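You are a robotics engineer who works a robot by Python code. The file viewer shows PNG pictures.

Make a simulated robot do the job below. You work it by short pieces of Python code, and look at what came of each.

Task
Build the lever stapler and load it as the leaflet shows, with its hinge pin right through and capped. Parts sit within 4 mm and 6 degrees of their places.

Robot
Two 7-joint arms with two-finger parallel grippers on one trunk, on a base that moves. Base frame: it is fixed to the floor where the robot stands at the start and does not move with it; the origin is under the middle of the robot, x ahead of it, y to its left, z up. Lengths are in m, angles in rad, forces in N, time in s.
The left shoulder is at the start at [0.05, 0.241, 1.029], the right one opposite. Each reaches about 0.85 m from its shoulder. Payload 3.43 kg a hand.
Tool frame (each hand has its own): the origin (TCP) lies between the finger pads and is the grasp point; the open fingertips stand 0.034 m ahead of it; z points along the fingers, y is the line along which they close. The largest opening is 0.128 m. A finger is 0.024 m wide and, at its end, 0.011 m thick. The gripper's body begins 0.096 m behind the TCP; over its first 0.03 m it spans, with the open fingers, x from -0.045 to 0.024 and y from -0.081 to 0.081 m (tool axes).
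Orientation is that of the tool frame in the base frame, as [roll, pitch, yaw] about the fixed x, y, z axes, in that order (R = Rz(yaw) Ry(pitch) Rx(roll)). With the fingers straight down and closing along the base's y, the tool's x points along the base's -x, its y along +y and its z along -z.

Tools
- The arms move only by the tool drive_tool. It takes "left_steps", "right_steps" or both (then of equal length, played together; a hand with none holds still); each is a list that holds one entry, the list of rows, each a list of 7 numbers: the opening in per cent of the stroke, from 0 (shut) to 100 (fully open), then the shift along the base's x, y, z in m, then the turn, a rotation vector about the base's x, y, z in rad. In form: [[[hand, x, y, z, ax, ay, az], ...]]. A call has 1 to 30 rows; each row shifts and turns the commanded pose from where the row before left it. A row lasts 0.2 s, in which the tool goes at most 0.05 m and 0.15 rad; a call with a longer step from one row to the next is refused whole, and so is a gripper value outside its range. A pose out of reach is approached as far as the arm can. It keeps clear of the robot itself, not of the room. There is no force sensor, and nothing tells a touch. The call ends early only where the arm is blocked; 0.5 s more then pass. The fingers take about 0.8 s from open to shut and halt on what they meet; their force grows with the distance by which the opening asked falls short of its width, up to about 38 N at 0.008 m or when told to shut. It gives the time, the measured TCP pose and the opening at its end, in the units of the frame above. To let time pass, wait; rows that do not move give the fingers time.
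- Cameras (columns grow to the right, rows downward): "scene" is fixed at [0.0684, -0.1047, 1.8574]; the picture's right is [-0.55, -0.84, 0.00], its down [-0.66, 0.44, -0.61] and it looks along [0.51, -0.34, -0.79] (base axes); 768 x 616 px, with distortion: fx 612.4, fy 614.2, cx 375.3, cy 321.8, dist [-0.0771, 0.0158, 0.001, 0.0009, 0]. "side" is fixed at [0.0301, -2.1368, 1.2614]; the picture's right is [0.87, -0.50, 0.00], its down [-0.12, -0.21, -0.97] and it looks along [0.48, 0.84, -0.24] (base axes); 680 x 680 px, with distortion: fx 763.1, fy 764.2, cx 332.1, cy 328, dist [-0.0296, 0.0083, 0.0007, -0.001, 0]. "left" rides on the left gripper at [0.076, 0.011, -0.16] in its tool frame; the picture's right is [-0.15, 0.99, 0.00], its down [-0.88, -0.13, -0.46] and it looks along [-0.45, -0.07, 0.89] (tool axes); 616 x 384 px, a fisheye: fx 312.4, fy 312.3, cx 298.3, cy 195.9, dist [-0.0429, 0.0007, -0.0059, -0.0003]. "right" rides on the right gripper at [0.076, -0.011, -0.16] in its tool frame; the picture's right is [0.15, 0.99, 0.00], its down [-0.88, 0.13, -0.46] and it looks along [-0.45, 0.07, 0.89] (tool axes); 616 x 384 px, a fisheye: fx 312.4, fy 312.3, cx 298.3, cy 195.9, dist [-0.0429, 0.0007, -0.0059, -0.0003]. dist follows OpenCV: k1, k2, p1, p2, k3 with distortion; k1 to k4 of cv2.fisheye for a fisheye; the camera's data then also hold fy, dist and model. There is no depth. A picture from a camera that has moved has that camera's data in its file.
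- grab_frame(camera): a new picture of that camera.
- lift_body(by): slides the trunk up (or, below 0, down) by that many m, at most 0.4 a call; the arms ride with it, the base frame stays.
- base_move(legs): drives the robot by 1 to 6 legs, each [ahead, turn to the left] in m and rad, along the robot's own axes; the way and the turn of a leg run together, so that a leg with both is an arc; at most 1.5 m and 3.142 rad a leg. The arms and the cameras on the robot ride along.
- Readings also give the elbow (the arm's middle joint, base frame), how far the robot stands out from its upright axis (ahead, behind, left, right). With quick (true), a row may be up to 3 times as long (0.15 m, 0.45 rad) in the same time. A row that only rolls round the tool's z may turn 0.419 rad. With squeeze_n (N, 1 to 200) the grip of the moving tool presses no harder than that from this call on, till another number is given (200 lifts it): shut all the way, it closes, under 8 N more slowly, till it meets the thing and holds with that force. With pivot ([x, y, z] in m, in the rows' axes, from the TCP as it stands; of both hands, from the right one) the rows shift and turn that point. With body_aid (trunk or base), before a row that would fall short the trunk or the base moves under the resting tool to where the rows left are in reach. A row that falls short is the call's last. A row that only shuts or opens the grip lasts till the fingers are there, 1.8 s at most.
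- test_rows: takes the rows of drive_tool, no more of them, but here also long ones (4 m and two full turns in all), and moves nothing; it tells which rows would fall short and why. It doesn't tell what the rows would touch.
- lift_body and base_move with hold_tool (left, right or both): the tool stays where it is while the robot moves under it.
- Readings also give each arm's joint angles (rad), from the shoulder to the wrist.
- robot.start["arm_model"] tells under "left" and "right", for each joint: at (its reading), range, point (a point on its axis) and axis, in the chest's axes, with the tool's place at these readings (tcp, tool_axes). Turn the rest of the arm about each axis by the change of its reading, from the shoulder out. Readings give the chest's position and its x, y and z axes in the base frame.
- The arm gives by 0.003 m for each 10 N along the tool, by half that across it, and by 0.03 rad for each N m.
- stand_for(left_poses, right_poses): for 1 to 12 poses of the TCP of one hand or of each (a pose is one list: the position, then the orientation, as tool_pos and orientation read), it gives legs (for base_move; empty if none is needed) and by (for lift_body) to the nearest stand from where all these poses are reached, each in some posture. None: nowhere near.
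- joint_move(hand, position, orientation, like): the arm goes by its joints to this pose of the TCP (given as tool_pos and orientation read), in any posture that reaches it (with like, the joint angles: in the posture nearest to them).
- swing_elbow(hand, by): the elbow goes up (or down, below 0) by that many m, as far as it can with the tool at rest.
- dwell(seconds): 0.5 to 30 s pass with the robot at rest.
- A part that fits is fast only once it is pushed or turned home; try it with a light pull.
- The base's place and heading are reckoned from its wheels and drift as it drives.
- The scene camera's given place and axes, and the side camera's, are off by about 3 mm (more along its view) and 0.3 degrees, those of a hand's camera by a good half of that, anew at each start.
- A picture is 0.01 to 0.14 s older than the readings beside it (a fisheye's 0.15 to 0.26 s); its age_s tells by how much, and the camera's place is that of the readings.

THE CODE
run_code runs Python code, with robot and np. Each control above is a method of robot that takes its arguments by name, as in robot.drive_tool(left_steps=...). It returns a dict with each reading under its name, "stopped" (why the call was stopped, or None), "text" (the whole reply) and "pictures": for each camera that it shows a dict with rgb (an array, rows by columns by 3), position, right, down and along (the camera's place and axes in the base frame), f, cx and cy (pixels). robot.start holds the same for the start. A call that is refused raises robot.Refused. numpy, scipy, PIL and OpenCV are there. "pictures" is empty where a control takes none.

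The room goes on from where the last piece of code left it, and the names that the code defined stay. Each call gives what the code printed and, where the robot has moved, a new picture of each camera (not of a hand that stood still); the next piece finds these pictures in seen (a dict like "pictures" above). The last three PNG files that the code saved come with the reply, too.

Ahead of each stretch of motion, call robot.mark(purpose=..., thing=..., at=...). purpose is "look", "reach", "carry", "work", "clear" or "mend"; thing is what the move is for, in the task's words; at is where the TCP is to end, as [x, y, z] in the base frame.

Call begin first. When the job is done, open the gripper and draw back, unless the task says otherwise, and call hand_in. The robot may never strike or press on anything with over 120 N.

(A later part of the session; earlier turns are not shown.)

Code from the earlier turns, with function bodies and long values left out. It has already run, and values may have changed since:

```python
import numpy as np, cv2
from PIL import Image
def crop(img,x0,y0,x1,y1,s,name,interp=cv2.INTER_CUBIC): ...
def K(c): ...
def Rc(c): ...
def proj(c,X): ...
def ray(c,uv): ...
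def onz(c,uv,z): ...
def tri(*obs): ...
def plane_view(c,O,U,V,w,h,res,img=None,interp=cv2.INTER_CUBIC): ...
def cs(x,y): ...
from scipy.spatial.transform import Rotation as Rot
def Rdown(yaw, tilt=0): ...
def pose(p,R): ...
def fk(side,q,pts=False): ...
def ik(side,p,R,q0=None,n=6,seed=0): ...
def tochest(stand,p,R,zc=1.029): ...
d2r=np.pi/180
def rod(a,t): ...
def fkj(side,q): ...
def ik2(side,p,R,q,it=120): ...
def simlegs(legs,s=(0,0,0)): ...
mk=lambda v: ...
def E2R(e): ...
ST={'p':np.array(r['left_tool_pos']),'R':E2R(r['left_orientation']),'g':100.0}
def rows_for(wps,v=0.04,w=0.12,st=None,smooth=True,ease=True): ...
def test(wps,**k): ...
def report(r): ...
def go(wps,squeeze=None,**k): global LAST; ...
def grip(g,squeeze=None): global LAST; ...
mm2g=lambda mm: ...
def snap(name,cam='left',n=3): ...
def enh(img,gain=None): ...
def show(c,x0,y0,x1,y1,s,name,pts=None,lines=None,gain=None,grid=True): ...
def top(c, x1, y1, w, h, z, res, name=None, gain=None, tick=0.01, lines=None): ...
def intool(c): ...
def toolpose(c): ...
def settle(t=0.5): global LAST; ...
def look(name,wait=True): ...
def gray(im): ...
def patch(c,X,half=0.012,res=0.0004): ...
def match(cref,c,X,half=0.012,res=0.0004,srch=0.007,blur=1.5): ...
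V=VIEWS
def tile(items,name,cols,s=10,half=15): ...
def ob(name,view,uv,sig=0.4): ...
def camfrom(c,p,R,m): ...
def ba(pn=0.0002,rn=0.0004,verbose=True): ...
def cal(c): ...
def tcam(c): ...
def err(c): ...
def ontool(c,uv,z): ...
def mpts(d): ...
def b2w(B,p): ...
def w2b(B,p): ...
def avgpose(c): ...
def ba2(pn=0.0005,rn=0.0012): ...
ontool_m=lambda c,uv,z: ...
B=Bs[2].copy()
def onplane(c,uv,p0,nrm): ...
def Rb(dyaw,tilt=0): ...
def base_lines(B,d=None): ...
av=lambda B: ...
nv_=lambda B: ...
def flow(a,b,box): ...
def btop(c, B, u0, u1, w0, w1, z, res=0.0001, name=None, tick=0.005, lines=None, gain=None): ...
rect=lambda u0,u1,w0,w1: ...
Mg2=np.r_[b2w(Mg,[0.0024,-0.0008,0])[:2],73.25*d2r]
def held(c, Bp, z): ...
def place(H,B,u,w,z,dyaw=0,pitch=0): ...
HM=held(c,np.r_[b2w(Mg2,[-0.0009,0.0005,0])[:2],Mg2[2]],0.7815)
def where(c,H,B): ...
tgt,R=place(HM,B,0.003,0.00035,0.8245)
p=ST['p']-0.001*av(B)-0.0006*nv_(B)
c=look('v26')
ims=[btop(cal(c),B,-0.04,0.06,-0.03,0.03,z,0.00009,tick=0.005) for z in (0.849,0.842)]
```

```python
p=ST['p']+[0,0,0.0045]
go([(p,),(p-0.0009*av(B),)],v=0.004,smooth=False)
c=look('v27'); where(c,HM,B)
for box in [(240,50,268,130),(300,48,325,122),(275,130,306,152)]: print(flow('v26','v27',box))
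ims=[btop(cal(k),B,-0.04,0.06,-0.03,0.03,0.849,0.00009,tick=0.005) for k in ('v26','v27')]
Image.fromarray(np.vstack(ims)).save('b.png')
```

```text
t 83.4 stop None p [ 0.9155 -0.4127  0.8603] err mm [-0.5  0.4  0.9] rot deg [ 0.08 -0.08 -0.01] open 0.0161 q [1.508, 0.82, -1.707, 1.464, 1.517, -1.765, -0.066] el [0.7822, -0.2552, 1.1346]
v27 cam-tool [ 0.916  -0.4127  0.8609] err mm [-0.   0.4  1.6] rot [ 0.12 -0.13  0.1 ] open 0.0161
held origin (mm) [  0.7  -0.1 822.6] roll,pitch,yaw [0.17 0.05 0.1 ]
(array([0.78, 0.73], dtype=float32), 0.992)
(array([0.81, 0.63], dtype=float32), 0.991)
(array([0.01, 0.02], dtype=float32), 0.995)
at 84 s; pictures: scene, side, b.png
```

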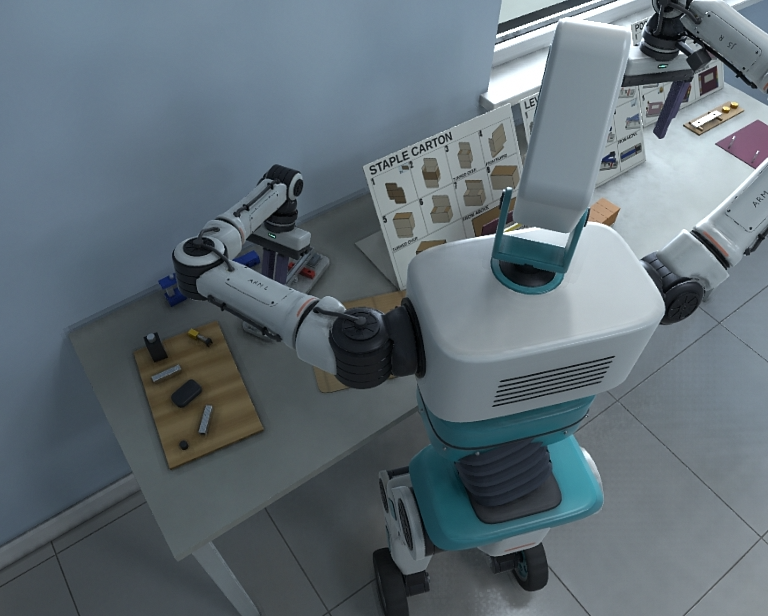

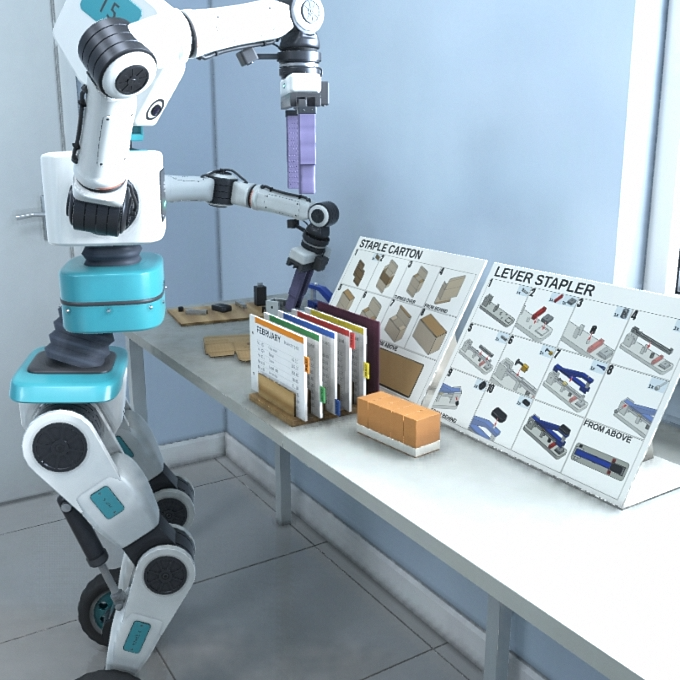

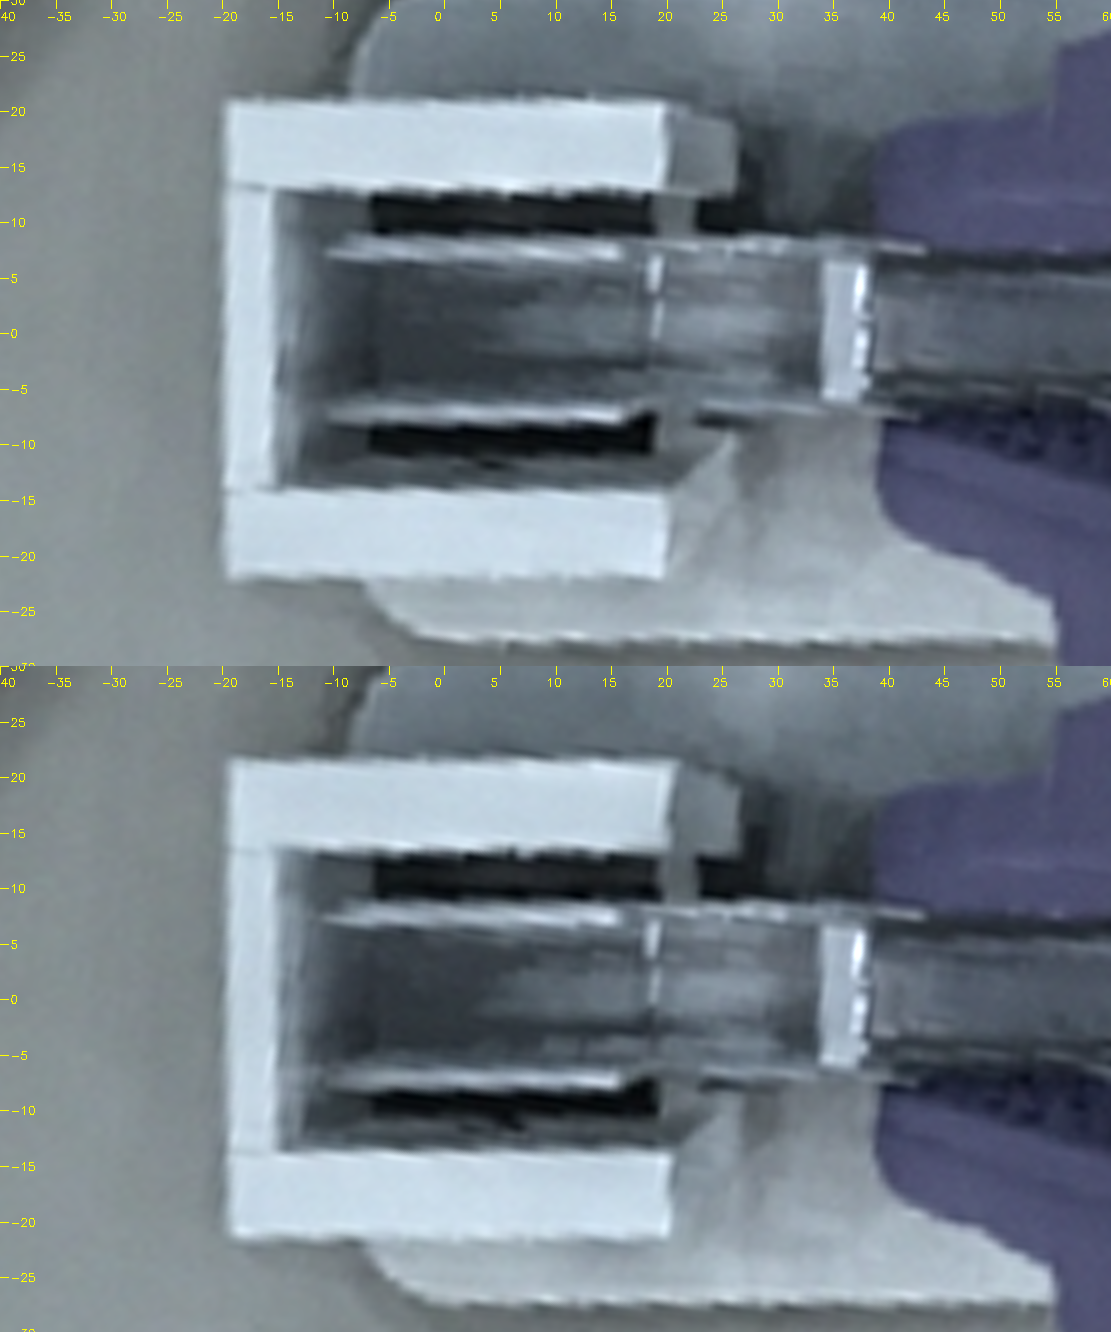

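```python
go([(ST['p']+[0,0,-0.0012]-0.0003*av(B),)])
robot.mark(purpose='clear',thing='magazine',at=[0.915,-0.405,0.925])
grip(mm2g(30))
go([(ST['p']+[0,0,0.03],),([0.915,-0.405,0.925],Rdown(-55*d2r,0))],w=0.14)
c=look('v28')
st2=onz(cal('v7'),[(362.5,32),(379.5,38),(355.5,112.5),(339,107.5)],0.801); print(st2,st2.mean(0))
robot.mark(purpose='reach',thing='staple strip',at=[0.745,-0.155,0.83])
ctr=st2.mean(0); dl=(st2[2]+st2[3]-st2[0]-st2[1])/2; hd=np.arctan2(dl[1],dl[0]); print(hd/d2r,np.linalg.norm(dl))
go([([0.79,-0.21,0.915],Rdown(hd-4*d2r)),([ctr[0],ctr[1]-0.001,0.865],Rdown(hd))])
c=look('v29')
ims=[btop(cal('v28'),B,-0.03,0.24,-0.03,0.03,z,0.0002,tick=0.01) for z in (0.835,0.8435)]
Image.fromarray(np.vstack(ims)).save('a.png')
show(c,240,90,360,220,8,'b.png');
```

```text
t 84.1 stop None p [ 0.9155 -0.4128  0.8603] err mm [-0.4  0.   2.1] rot deg [ 0.08 -0.08 -0.01] open 0.0161 q [1.506, 0.82, -1.707, 1.464, 1.517, -1.765, -0.066] el [0.7822, -0.2552, 1.1346]
t 84.9 stop None p [ 0.9142 -0.4117  0.8585] err mm [-1.7  1.1  0.3] rot deg [ 0.25 -0.17 -0.07] open 0.0299 q [1.503, 0.822, -1.71, 1.47, 1.513, -1.761, -0.063] el [0.7818, -0.251, 1.1347]
t 86.5 stop None p [ 0.9151 -0.4046  0.9245] err mm [ 0.1  0.4 -0.5] rot deg [ 0.01 -0.11 -0.32] open 0.0299 q [1.571, 1.143, -1.56, 1.763, 1.571, -1.581, 0.017] el [0.7308, -0.1673, 1.155]
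v28 cam-tool [ 0.9146 -0.404   0.9253] err mm [-0.4  1.   0.3] rot [ 0.22  0.06 -0.14] open 0.0299
[[ 0.713  -0.1411  0.801 ]
 [ 0.7212 -0.1307  0.801 ]
 [ 0.7684 -0.1686  0.801 ]
 [ 0.7602 -0.1788  0.801 ]] [ 0.7407 -0.1548  0.801 ]
-38.66769469749816 0.06043668354431715
t 89.4 stop None p [ 0.7392 -0.1553  0.8657] err mm [-1.5  0.5  0.7] rot deg [-0.02 -0.35 -0.27] open 0.0299 q [1.491, 2.128, -1.682, 2.149, 1.506, -1.391, -0.295] el [0.4546, -0.0632, 1.1548]
v29 cam-tool [ 0.741  -0.156   0.8672] err mm [ 0.3 -0.1  2.2] rot [ 0.1  -0.3  -0.27] open 0.0299
at 90 s; pictures: scene, left, side, a.png, b.png
```

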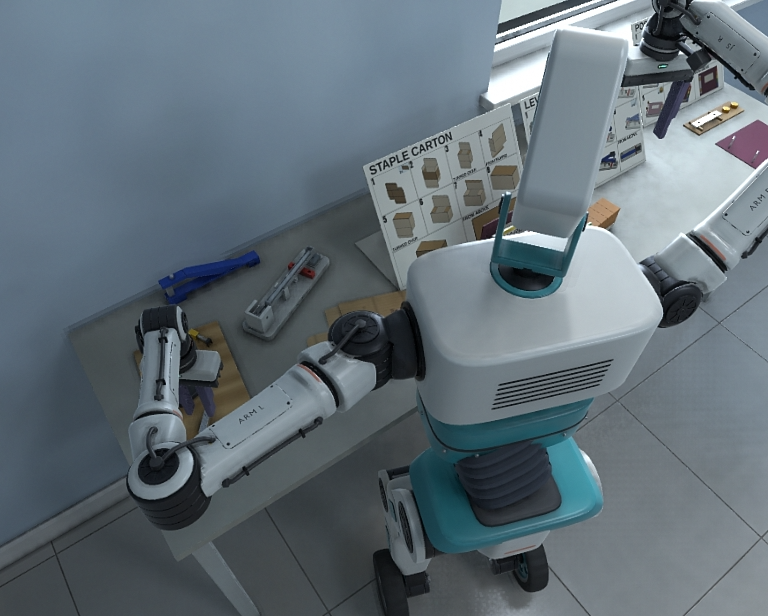

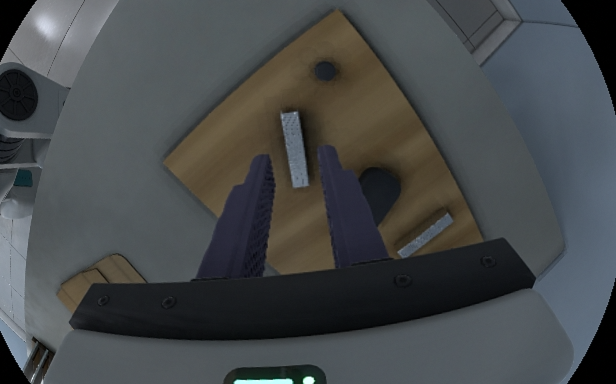

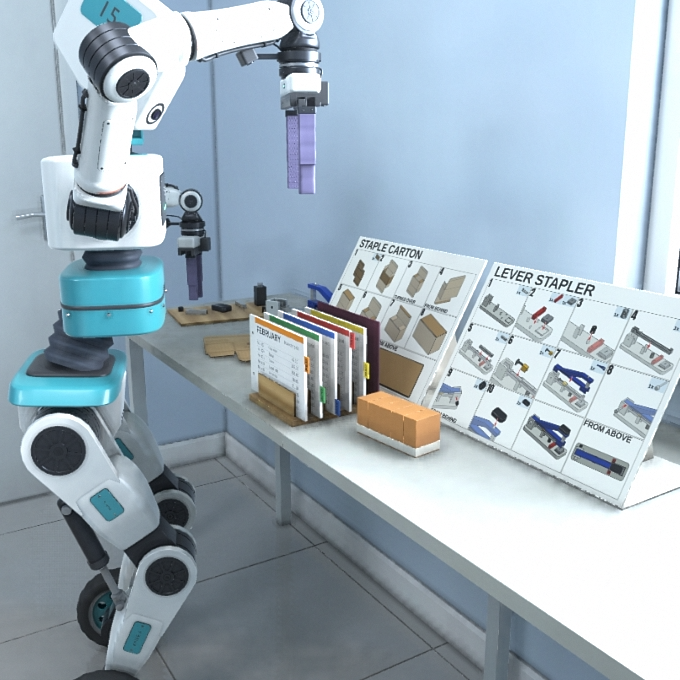

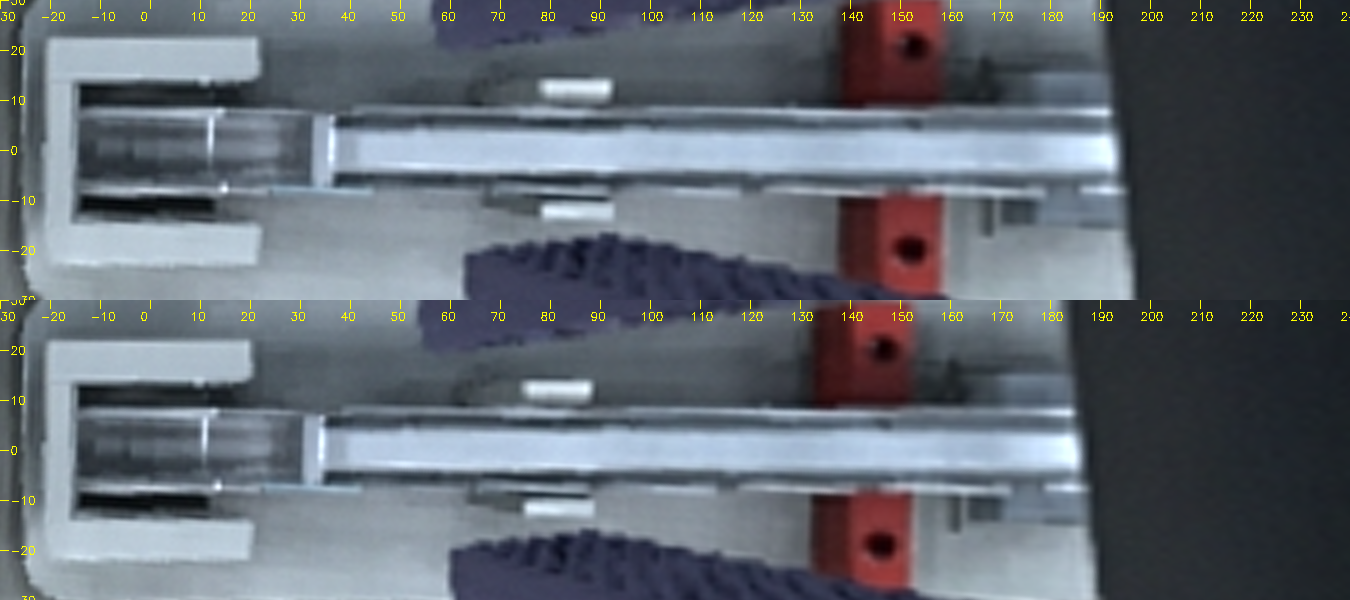

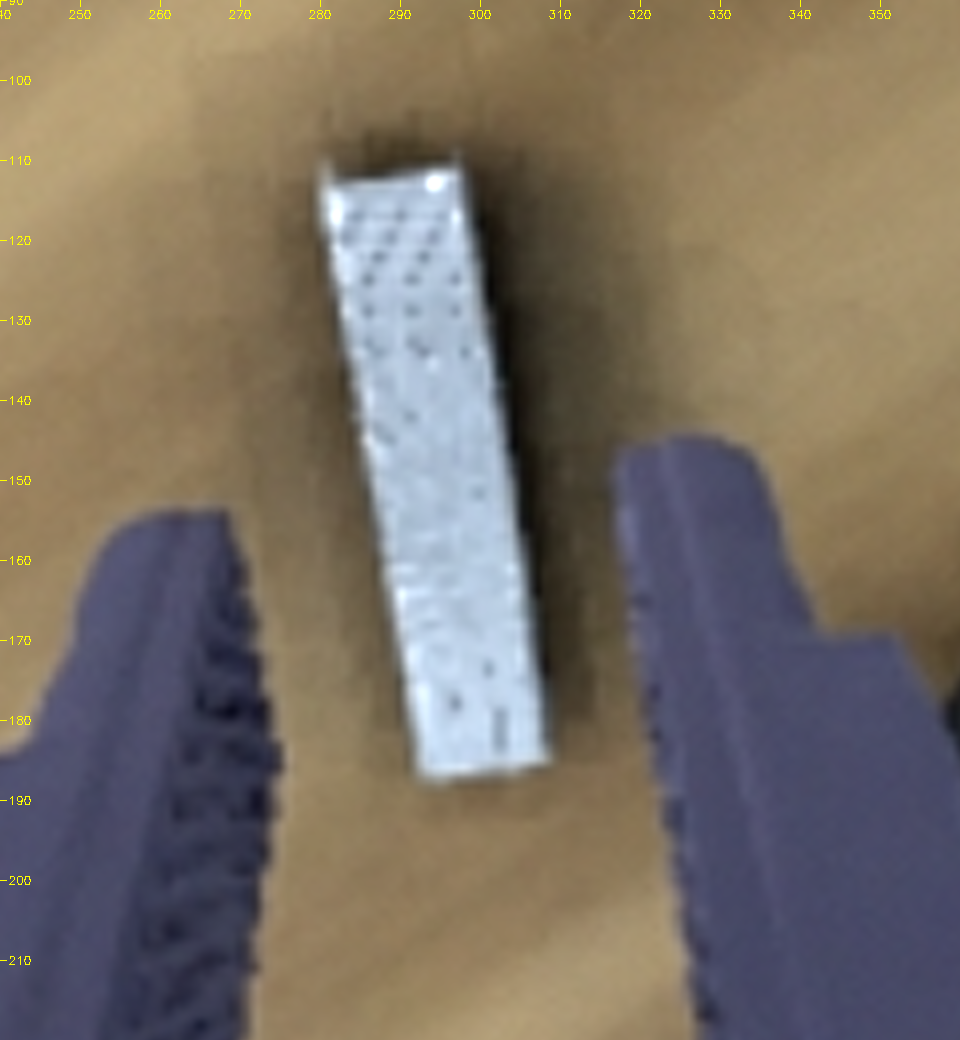

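```python
s29=[(280.2,113.2),(297.8,110.7),(309,185.7),(292.3,188)]; s7=[(362.5,32),(379.5,38),(355.5,112.5),(339,107.5)]
ims=[]
for k in ['v1','v13','v17']:
    cc=cal(k); q=proj(cc,st2); u0,v0_=q.mean(0).astype(int)
    ims.append(show(cc,u0-40,v0_-30,u0+40,v0_+30,6,'a.png',pts=st2))
st1=onz(cal('v17'),[(336.3,128.5),(348.5,115.5),(403,166.5),(391.5,178.3)],0.801); print(st1,st1.mean(0),np.linalg.norm(st1[1]-st1[2]))
for k in ['v1','v9','v10']:
    cc=cal(k); q=proj(cc,st1); u0,v0_=q.mean(0).astype(int)
    ims.append(show(cc,u0-40,v0_-30,u0+40,v0_+30,6,'a.png',pts=np.r_[st1,st1-[0,0,0.013]]))
Image.fromarray(np.vstack([np.hstack(ims[:3]),np.hstack(ims[3:])])).save('a.png')
for a,b in zip(s29,s7): print(tri((cal('v29'),a),(cal('v7'),b)))
A=onz(cal('v29'),s29,0.801); ctr=A.mean(0); dl=(A[2]+A[3]-A[0]-A[1])/2; hd=np.arctan2(dl[1],dl[0]); print(ctr,hd/d2r,np.linalg.norm(dl),np.linalg.norm(A[0]-A[1]))
for k in ['v21','v22','v23']: print(k,w2b(Mg2,cal(k)['position']))
ims=[btop(cal(k),Mg2,0.10,0.225,-0.015,0.015,0.794,0.0001) for k in ['v21','v22']]+[btop(cal(k),Mg2,-0.02,0.105,-0.015,0.015,0.794,0.0001) for k in ['v21','v22']]
Image.fromarray(np.vstack(ims)).save('b.png')
```

```text
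[[ 0.8879 -0.1637  0.801 ]
 [ 0.8749 -0.1628  0.801 ]
 [ 0.8789 -0.1026  0.801 ]
 [ 0.8921 -0.1033  0.801 ]] [ 0.8834 -0.1331  0.801 ] 0.060330473504673965
(array([ 0.7131, -0.1415,  0.8031]), [array([-0.2, -0.1]), array([0.1, 0.2])])
(array([ 0.7212, -0.1315,  0.804 ]), [array([-0.1, -0.1]), array([0.1, 0.1])])
(array([ 0.7674, -0.169 ,  0.8053]), [array([-0.1, -0.1]), array([0.1, 0.1])])
(array([ 0.7591, -0.179 ,  0.8057]), [array([0., 0.]), array([-0., -0.])])
[ 0.7412 -0.1562  0.801 ] -39.25804441199116 0.06101438121192086 0.012898582396436887
v21 [ 0.0974 -0.0754  1.0777]
v22 [0.0596 0.0129 1.0591]
v23 [0.0488 0.0121 0.9941]
at 90 s; pictures: a.png, b.png
```

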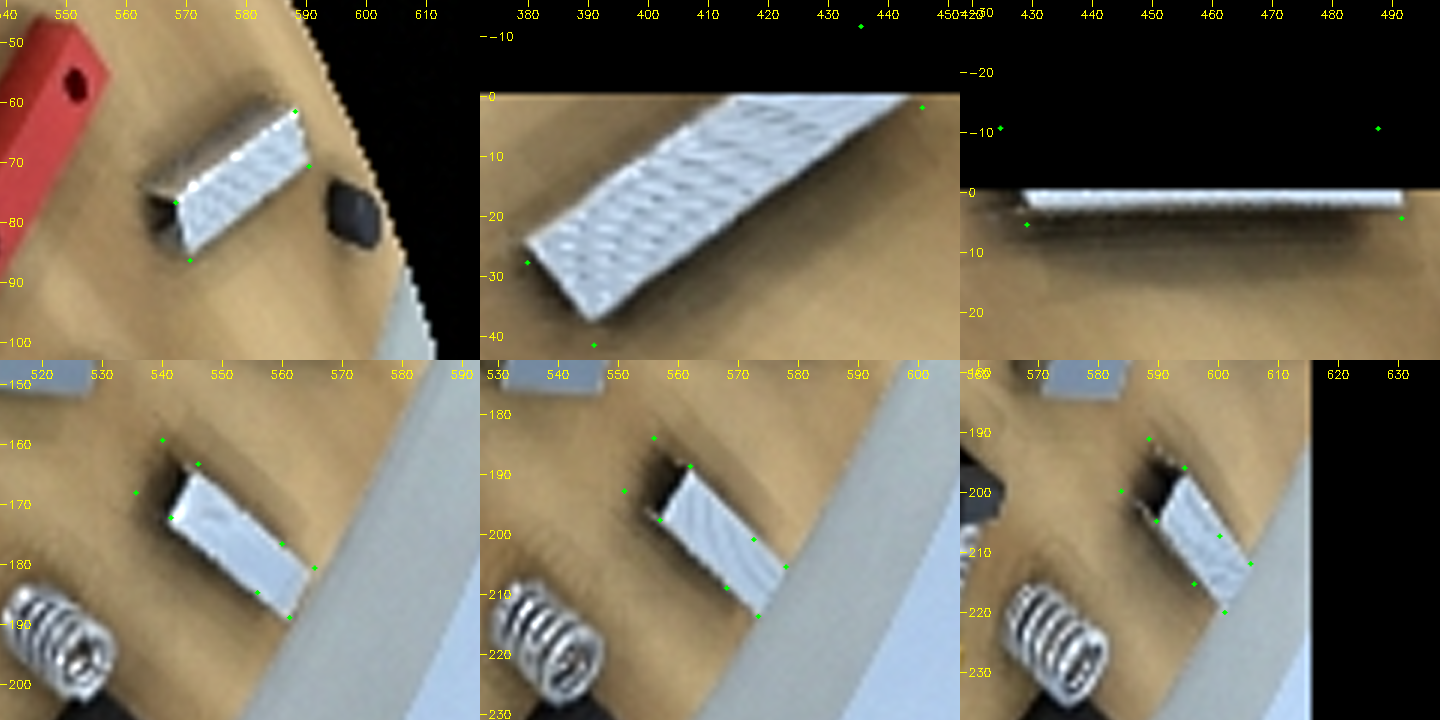

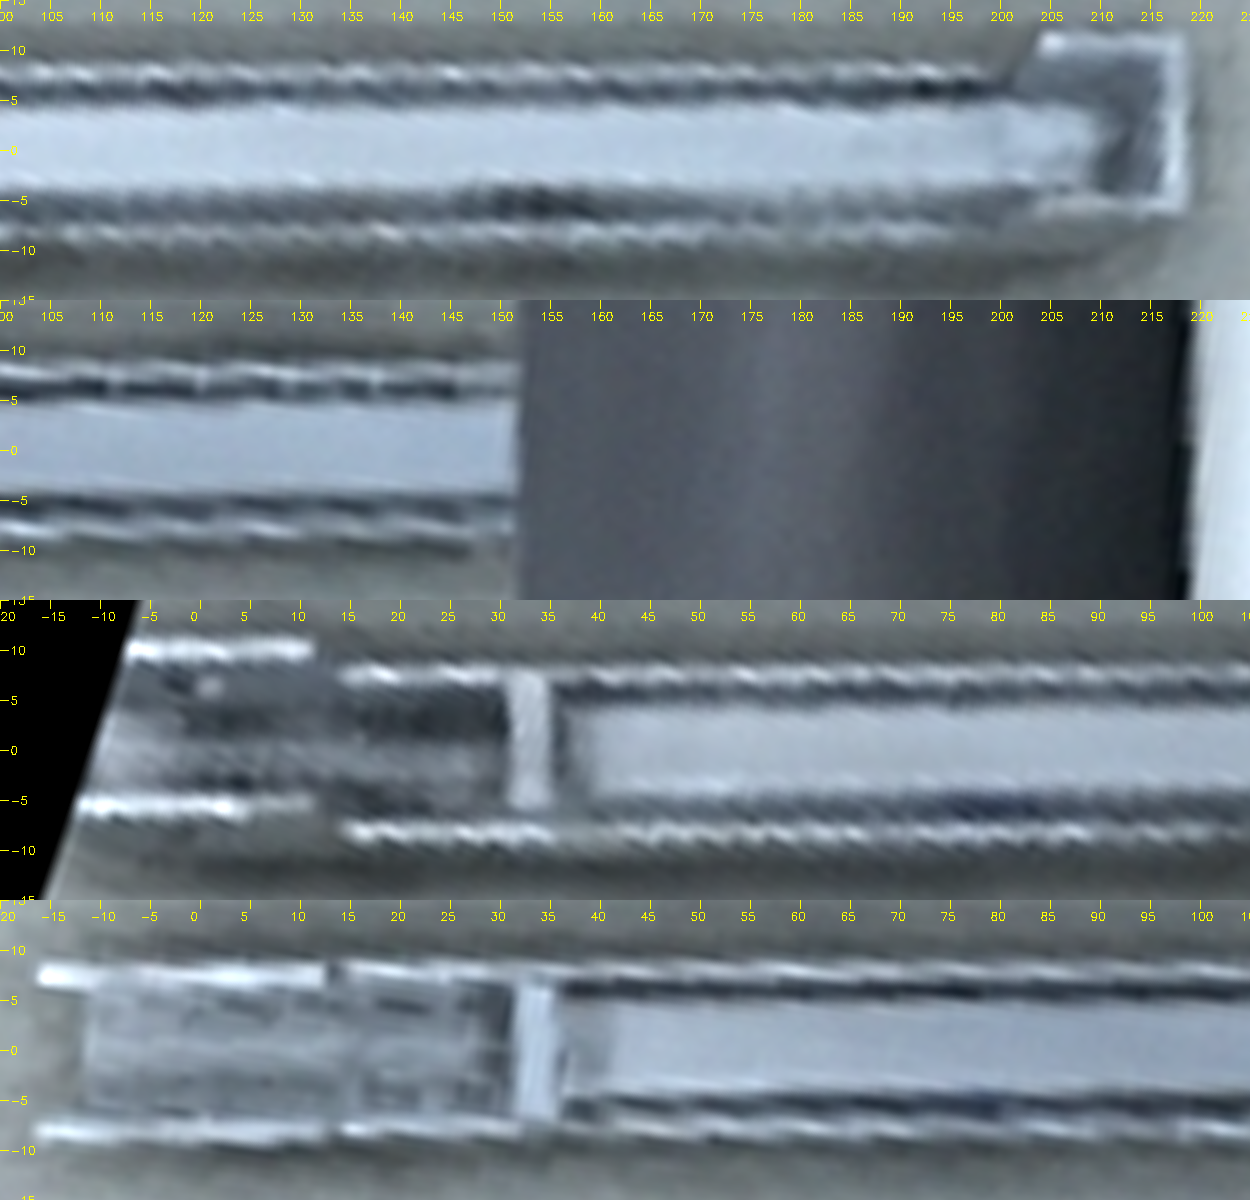

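```python
A=onz(cal('v29'),s29,0.8025); ctr=A.mean(0)
tgt=np.array([ctr[0],ctr[1],0.8315])-[-0.0005,0.0002,0]
go([(tgt+[0,0,0.016],Rdown(hd),mm2g(24)),(tgt,)],v=0.02)
grip(0,squeeze=14)
c=look('v30'); show(c,240,105,360,235,8,'b.png');
```

```text
t 90.8 stop None p [ 0.7404 -0.1553  0.8329] err mm [-0.9  0.7  1.4] rot deg [ 0.08 -0.14 -0.14] open 0.0239 q [1.459, 2.091, -1.78, 2.119, 1.454, -1.279, -0.286] el [0.4663, -0.0644, 1.1588]
t 92.1 stop None p [ 0.7404 -0.1552  0.8329] err mm [-0.9  0.8  1.4] rot deg [ 0.08 -0.14 -0.14] open 0.0125 q [1.459, 2.093, -1.78, 2.119, 1.454, -1.279, -0.286] el [0.4663, -0.0644, 1.1588]
v30 cam-tool [ 0.7401 -0.1546  0.8324] err mm [-1.2  1.4  0.9] rot [ 0.21 -0.07  0.01] open 0.0125
at 93 s; pictures: scene, left, side, b.png
```

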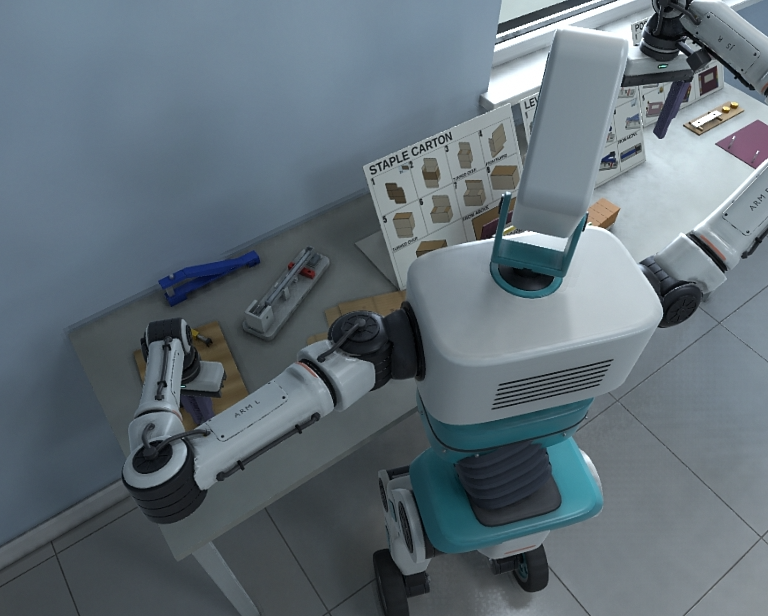

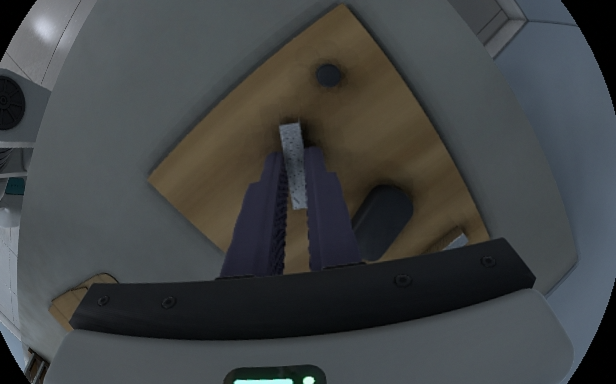

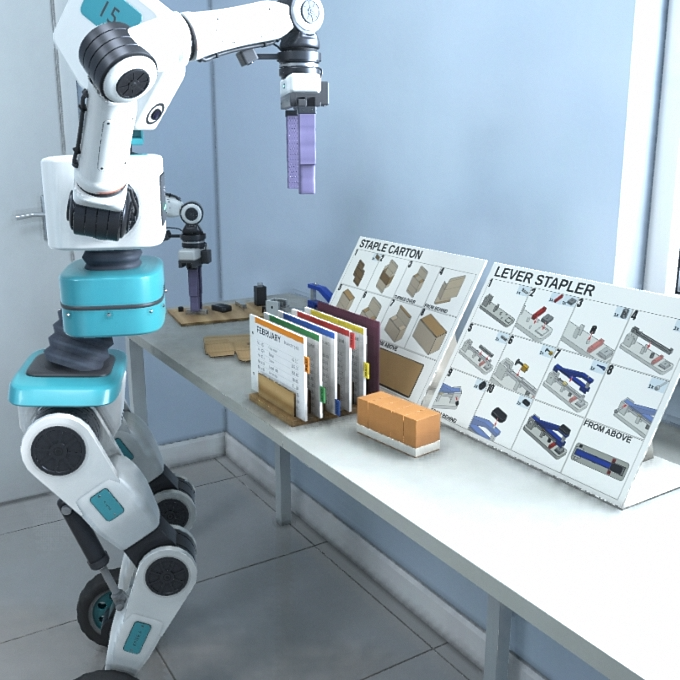

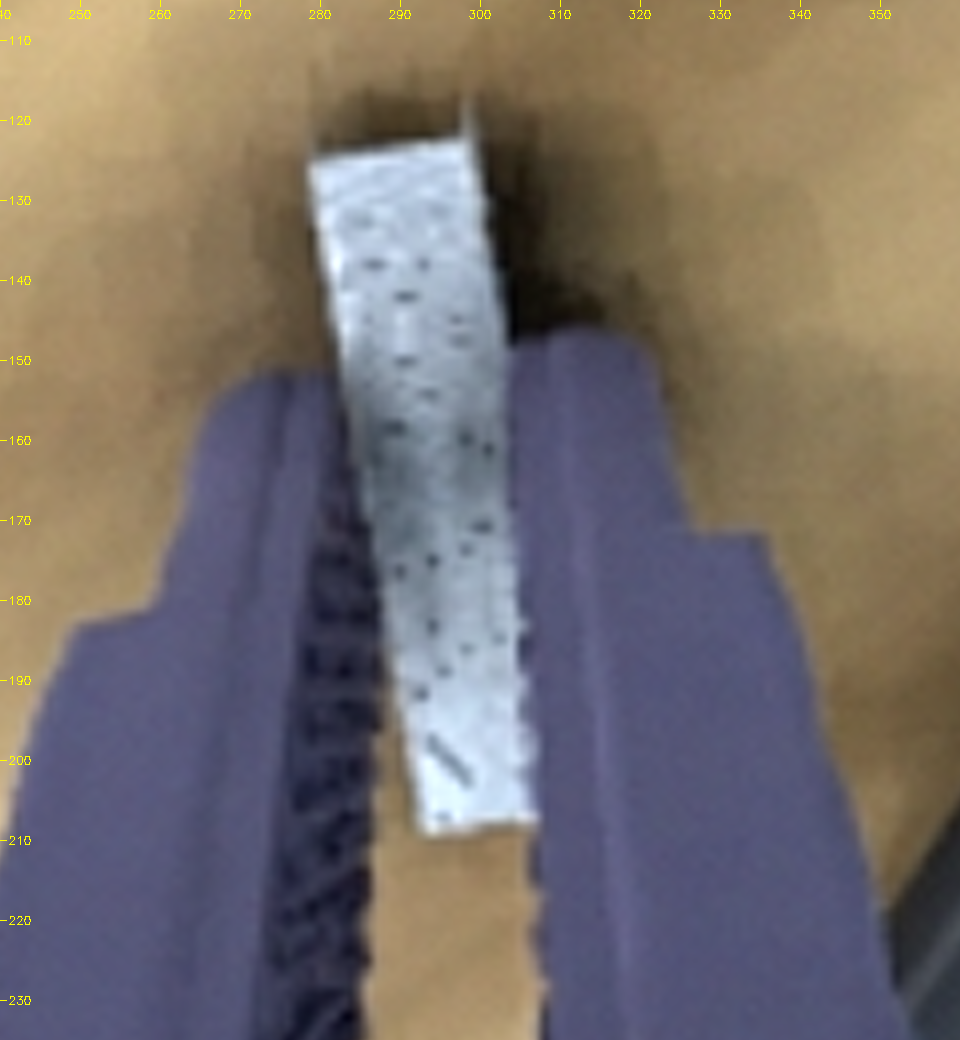

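```python
SH=ontool('v30',[(278.5,124.8),(299,122),(292.8,209.5)],0.0306); print(SH)
HS=(np.array([(SH[0,0]+SH[2,0])/2,(SH[0,1]+SH[1,1])/2,0.0436]),np.diag([-1.,1,-1]))
tgt,R=place(HS,B,0.179,0,0.841); print(tgt)
robot.mark(purpose='carry',thing='staple strip',at=place(HS,B,0.182,0,0.825)[0].tolist())
go([(ST['p']+[0,0,0.04],),([0.78,-0.22,0.92],Rdown(-45*d2r)),([0.93,-0.46,0.925],R),(tgt+[0,0,0.015],),(tgt,)])
c=look('v31'); where(c,HS,B)
show(c,230,60,370,260,6,'a.png');
ims=[btop(cal(c),B,0.075,0.235,-0.025,0.025,z,0.00012,tick=0.01) for z in (0.8342,0.8433,0.855)]
Image.fromarray(np.vstack(ims)).save('b.png')
```

```text
[[ 0.0304 -0.0059  0.0306]
 [ 0.0302  0.0069  0.0306]
 [-0.0302 -0.0064  0.0306]]
[ 0.9714 -0.5165  0.8846]
t 95.9 stop None p [ 0.9715 -0.515   0.8855] err mm [0.1 1.5 0.9] rot deg [-0.16 -0.19 -0.12] open 0.0125 q [1.494, 0.747, -1.524, 1.382, 1.517, -1.553, -0.082] el [0.7911, -0.2726, 1.1273]
v31 cam-tool [ 0.9709 -0.5141  0.885 ] err mm [-0.6  2.4  0.4] rot [-0.14 -0.14  0.05] open 0.0125
held origin (mm) [176.8   0.7 841.4] roll,pitch,yaw [ 0.05 -0.19  0.05]
at 96 s; pictures: scene, left, side, a.png, b.png
```

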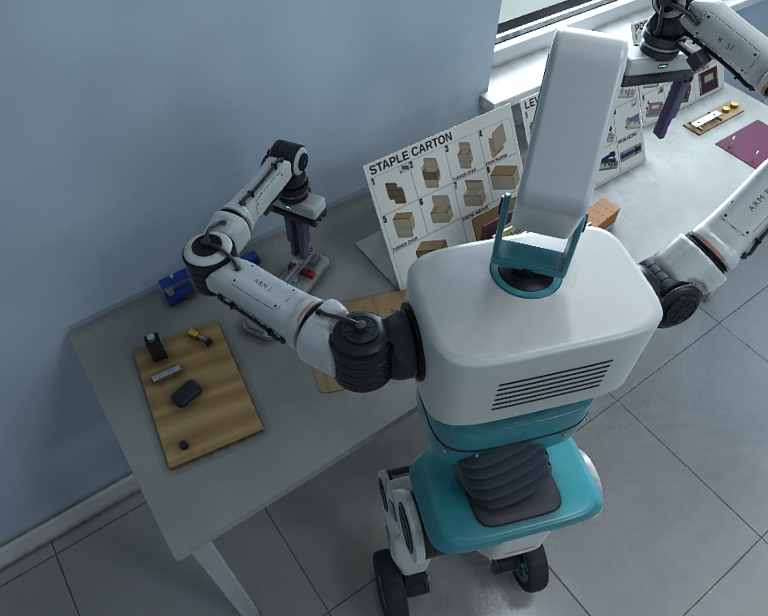

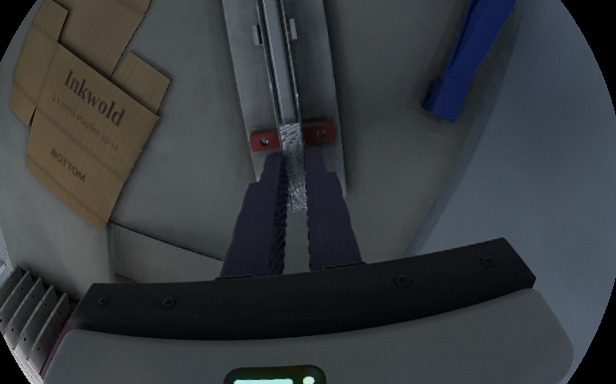

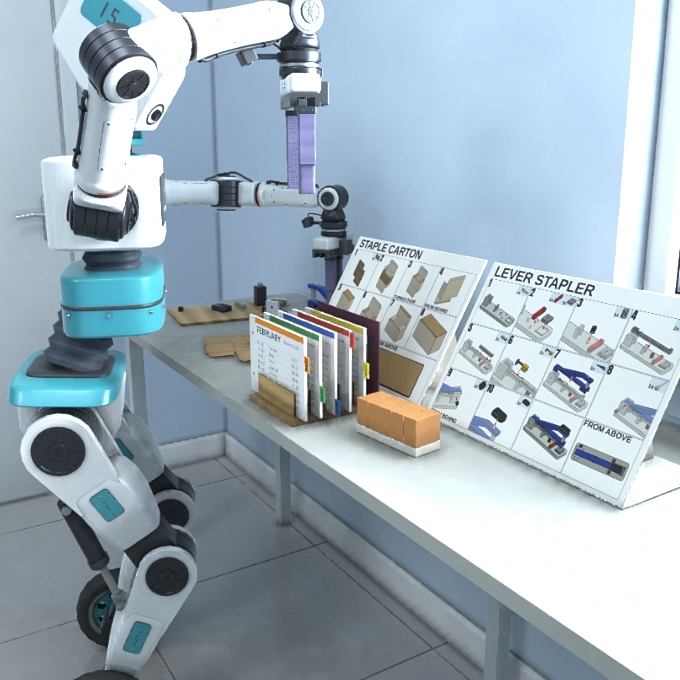

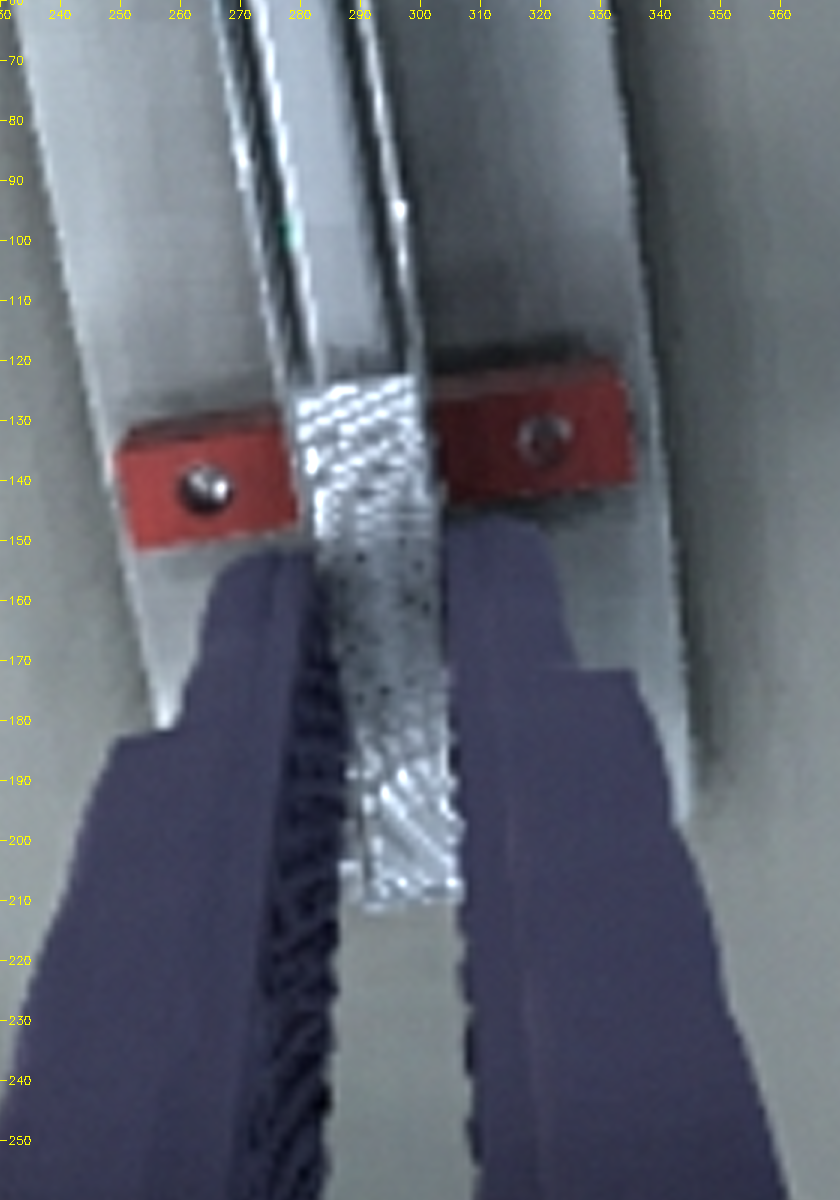

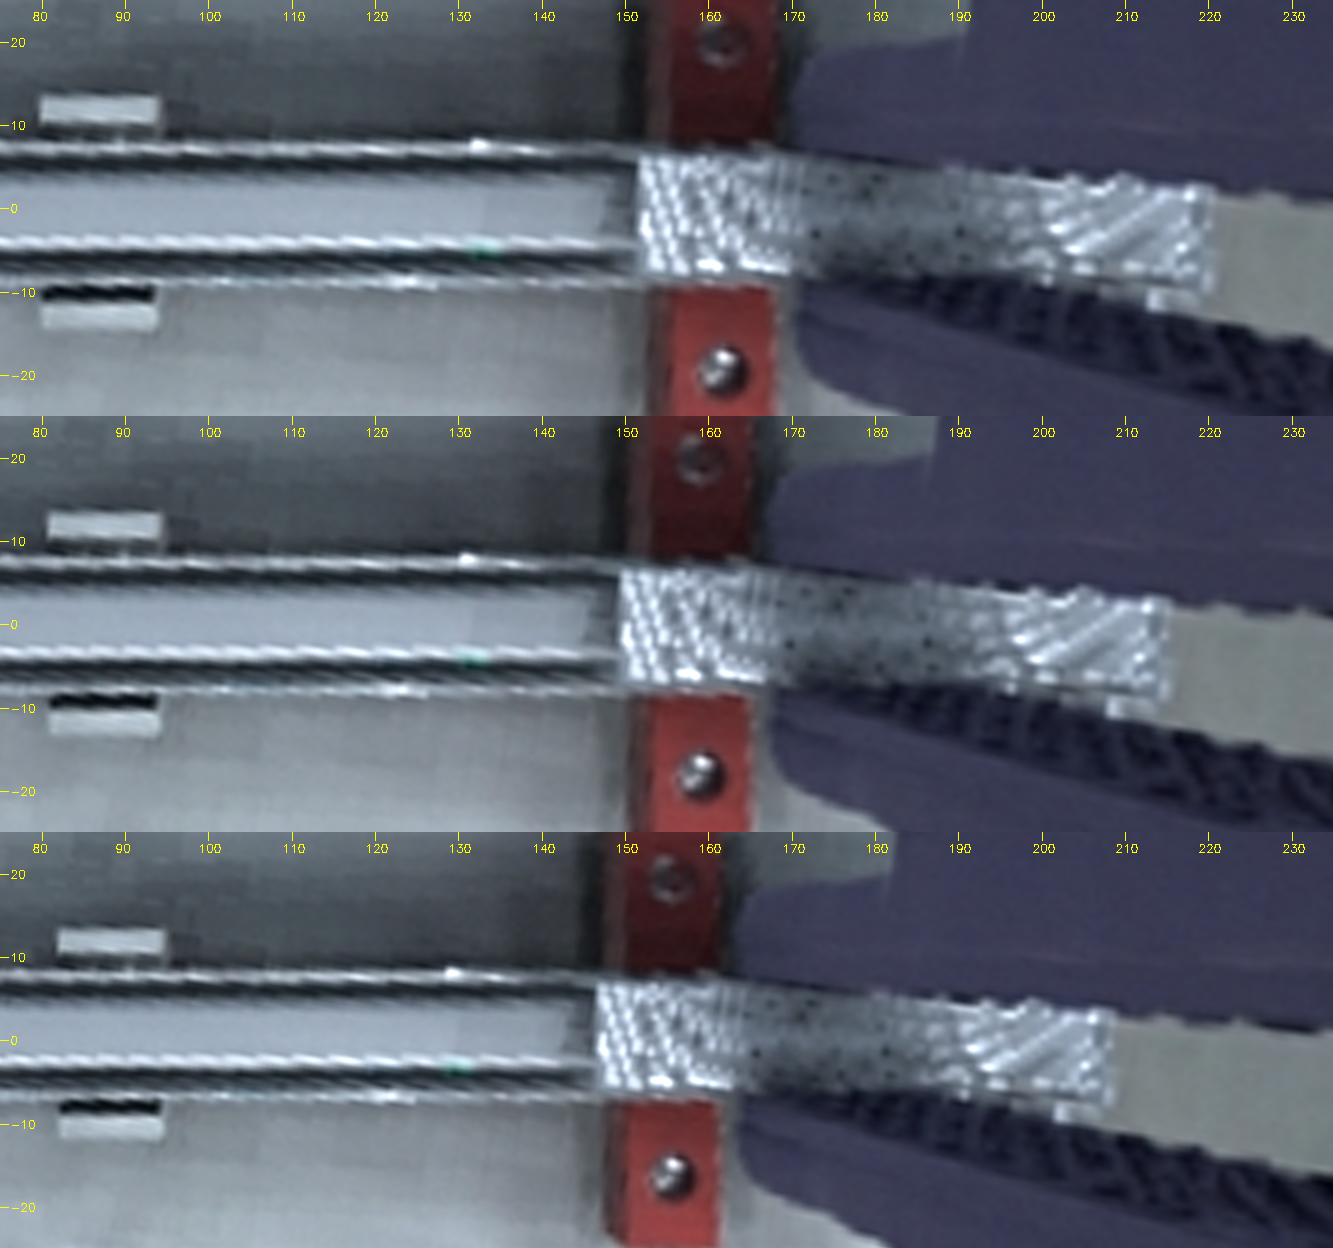

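```python
def prof(c,B,u0,u1,z,w0=-0.012,w1=0.012,res=0.0001):
    im=gray(plane_view(c,b2w(B,[u0,w0,z]),av(B),nv_(B),u1-u0,w1-w0,res,c['f32'])); return w0+np.arange(im.shape[0])*res,im.mean(1)
def walls(c,B,u0,u1,z=0.8342,guess=0):
    w,pr=prof(c,B,u0,u1,z); out=[]
    for s_ in(-1,1):
        m_=np.abs(w-(guess+s_*0.008))<0.0017; i=np.argmax(np.where(m_,pr,-1)); out.append(w[i])
    return np.round(np.array(out+[np.mean(out)])*1e3,2)
print(walls(cal('v31'),B,0.097,0.115),walls(cal('v31'),B,0.125,0.145))
go([(ST['p']-0.0015*nv_(B)+0.002*av(B),)])
c=look('v32'); where(c,HS,B)
print(walls(cal(c),B,0.097,0.115),walls(cal(c),B,0.125,0.145)); print(flow('v31','v32',(277,120,302,150)))
ims=[btop(cal(c),B,0.075,0.235,-0.02,0.02,z,0.00012,tick=0.01) for z in (0.8342,0.8433,0.855)]
Image.fromarray(np.vstack(ims)).save('b.png')
```

```text
[-8.8  7.2 -0.8] [-8.8  7.2 -0.8]
t 96.8 stop None p [ 0.9701 -0.5168  0.8847] err mm [-0.9  2.1  0.1] rot deg [-0.16 -0.19 -0.12] open 0.0125 q [1.494, 0.742, -1.522, 1.382, 1.515, -1.552, -0.079] el [0.7911, -0.271, 1.1281]
v32 cam-tool [ 0.972  -0.5177  0.8857] err mm [0.9 1.3 1.1] rot [-0.2  -0.22  0.14] open 0.0125
held origin (mm) [180.5  -0.  842.1] roll,pitch,yaw [ 0.1  -0.28  0.14]
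[-8.4  7.8 -0.3] [-8.2  7.8 -0.2]
(array([ 0.27, -0.16], dtype=float32), 0.953)
at 97 s; pictures: scene, side, b.png
```

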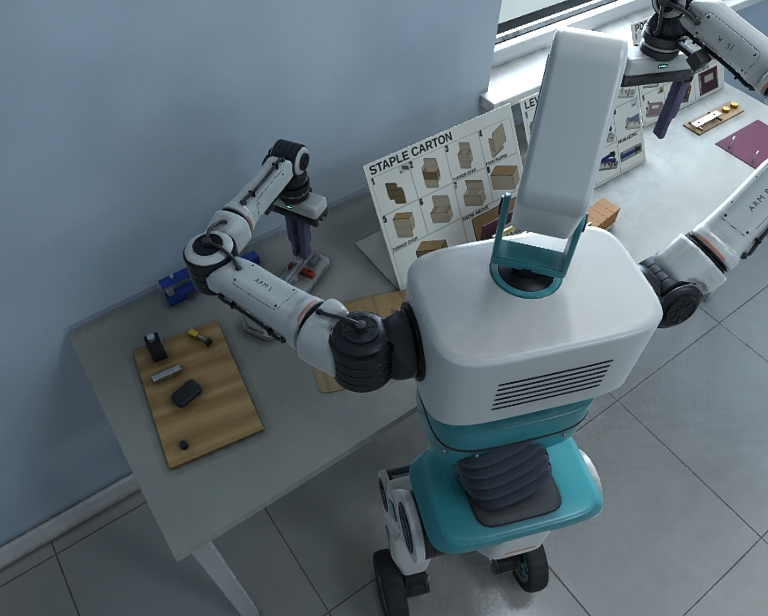

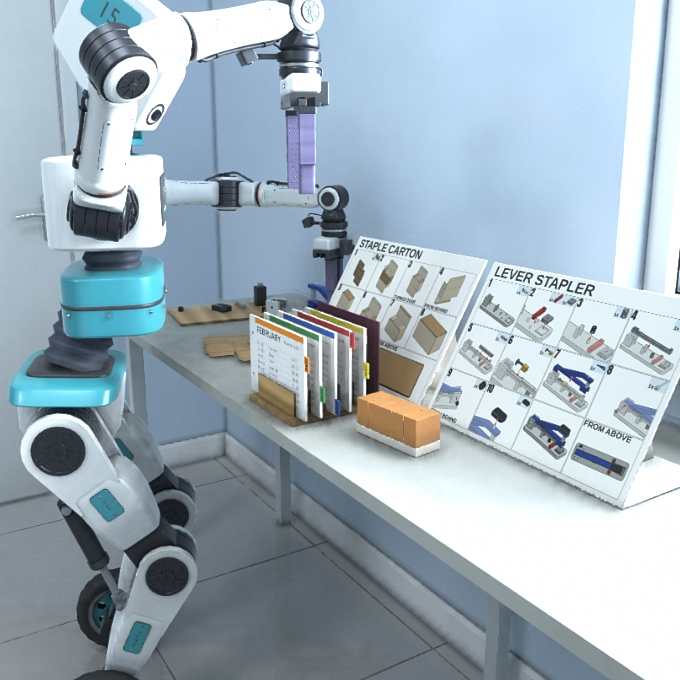

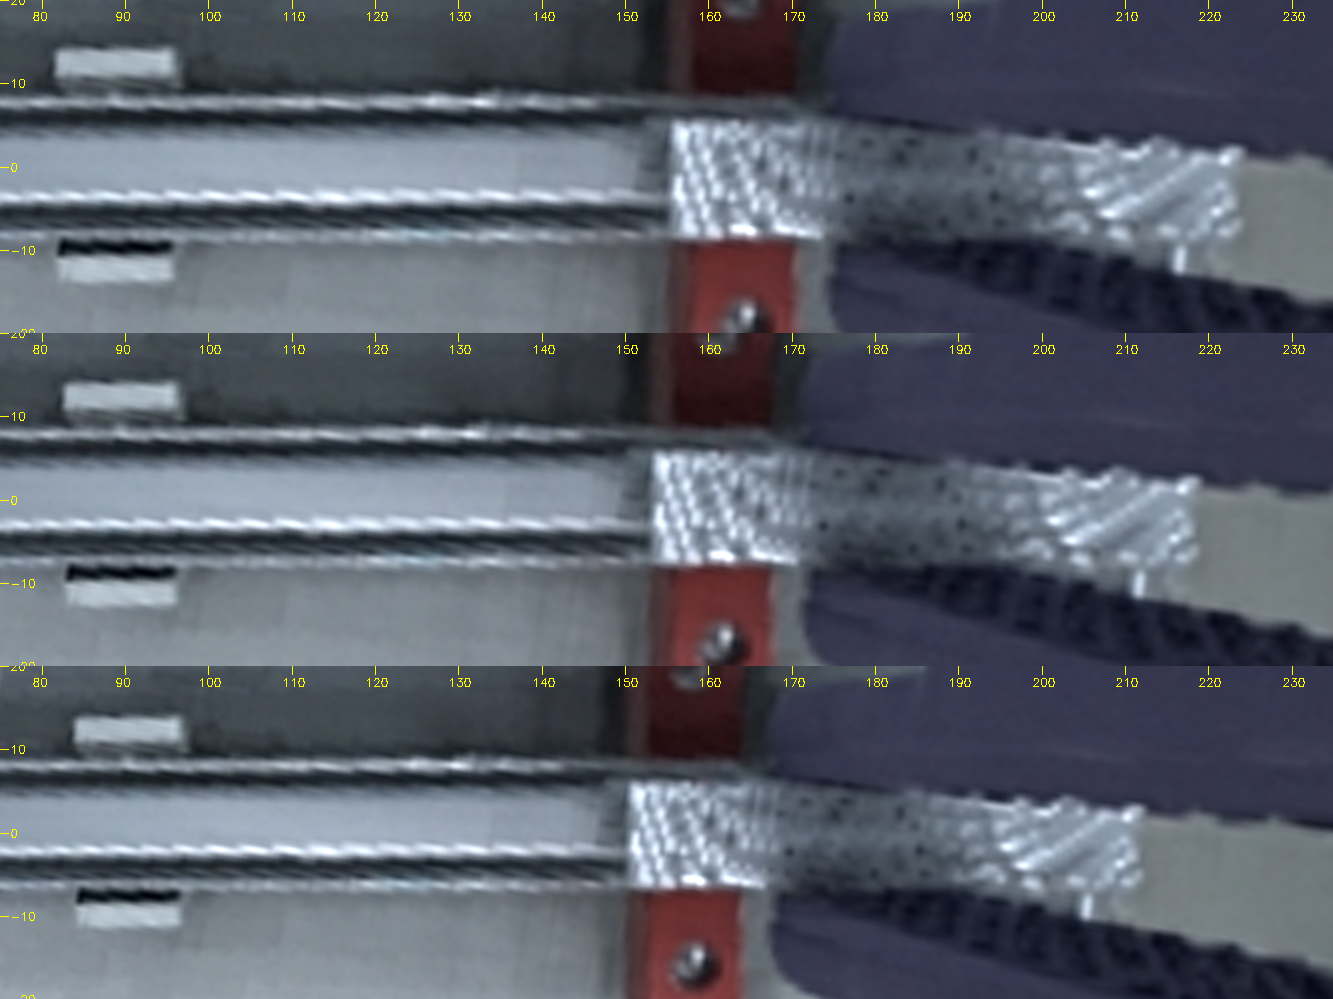

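```python
p=ST['p'].copy()
go([(p+[0,0,-0.0158],)],v=0.005)
c=look('v33'); where(c,HS,B)
print(walls(cal(c),B,0.105,0.12),walls(cal(c),B,0.125,0.145)); print(flow('v32','v33',(280,120,300,150)))
ims=[btop(cal(c),B,0.075,0.235,-0.02,0.02,z,0.00012,tick=0.01) for z in (0.8342,0.8395,0.8433)]
Image.fromarray(np.vstack(ims)).save('b.png')
show(c,230,90,370,240,7,'a.png');
```

```text
t 98.7 stop None p [ 0.9703 -0.518   0.8701] err mm [-0.7  0.9  1.3] rot deg [-0.16 -0.19 -0.12] open 0.0125 q [1.468, 0.74, -1.527, 1.379, 1.499, -1.525, -0.079] el [0.7901, -0.2751, 1.1194]
v33 cam-tool [ 0.9717 -0.5167  0.8704] err mm [0.7 2.2 1.6] rot [-0.23 -0.16  0.07] open 0.0125
held origin (mm) [179.6   0.2 826.8] roll,pitch,yaw [ 0.03 -0.28  0.07]
[-7.6   8.3   0.35] [-7.7   8.2   0.25]
(array([-0.12,  0.07], dtype=float32), 0.951)
at 99 s; pictures: scene, left, side, b.png, a.png
```

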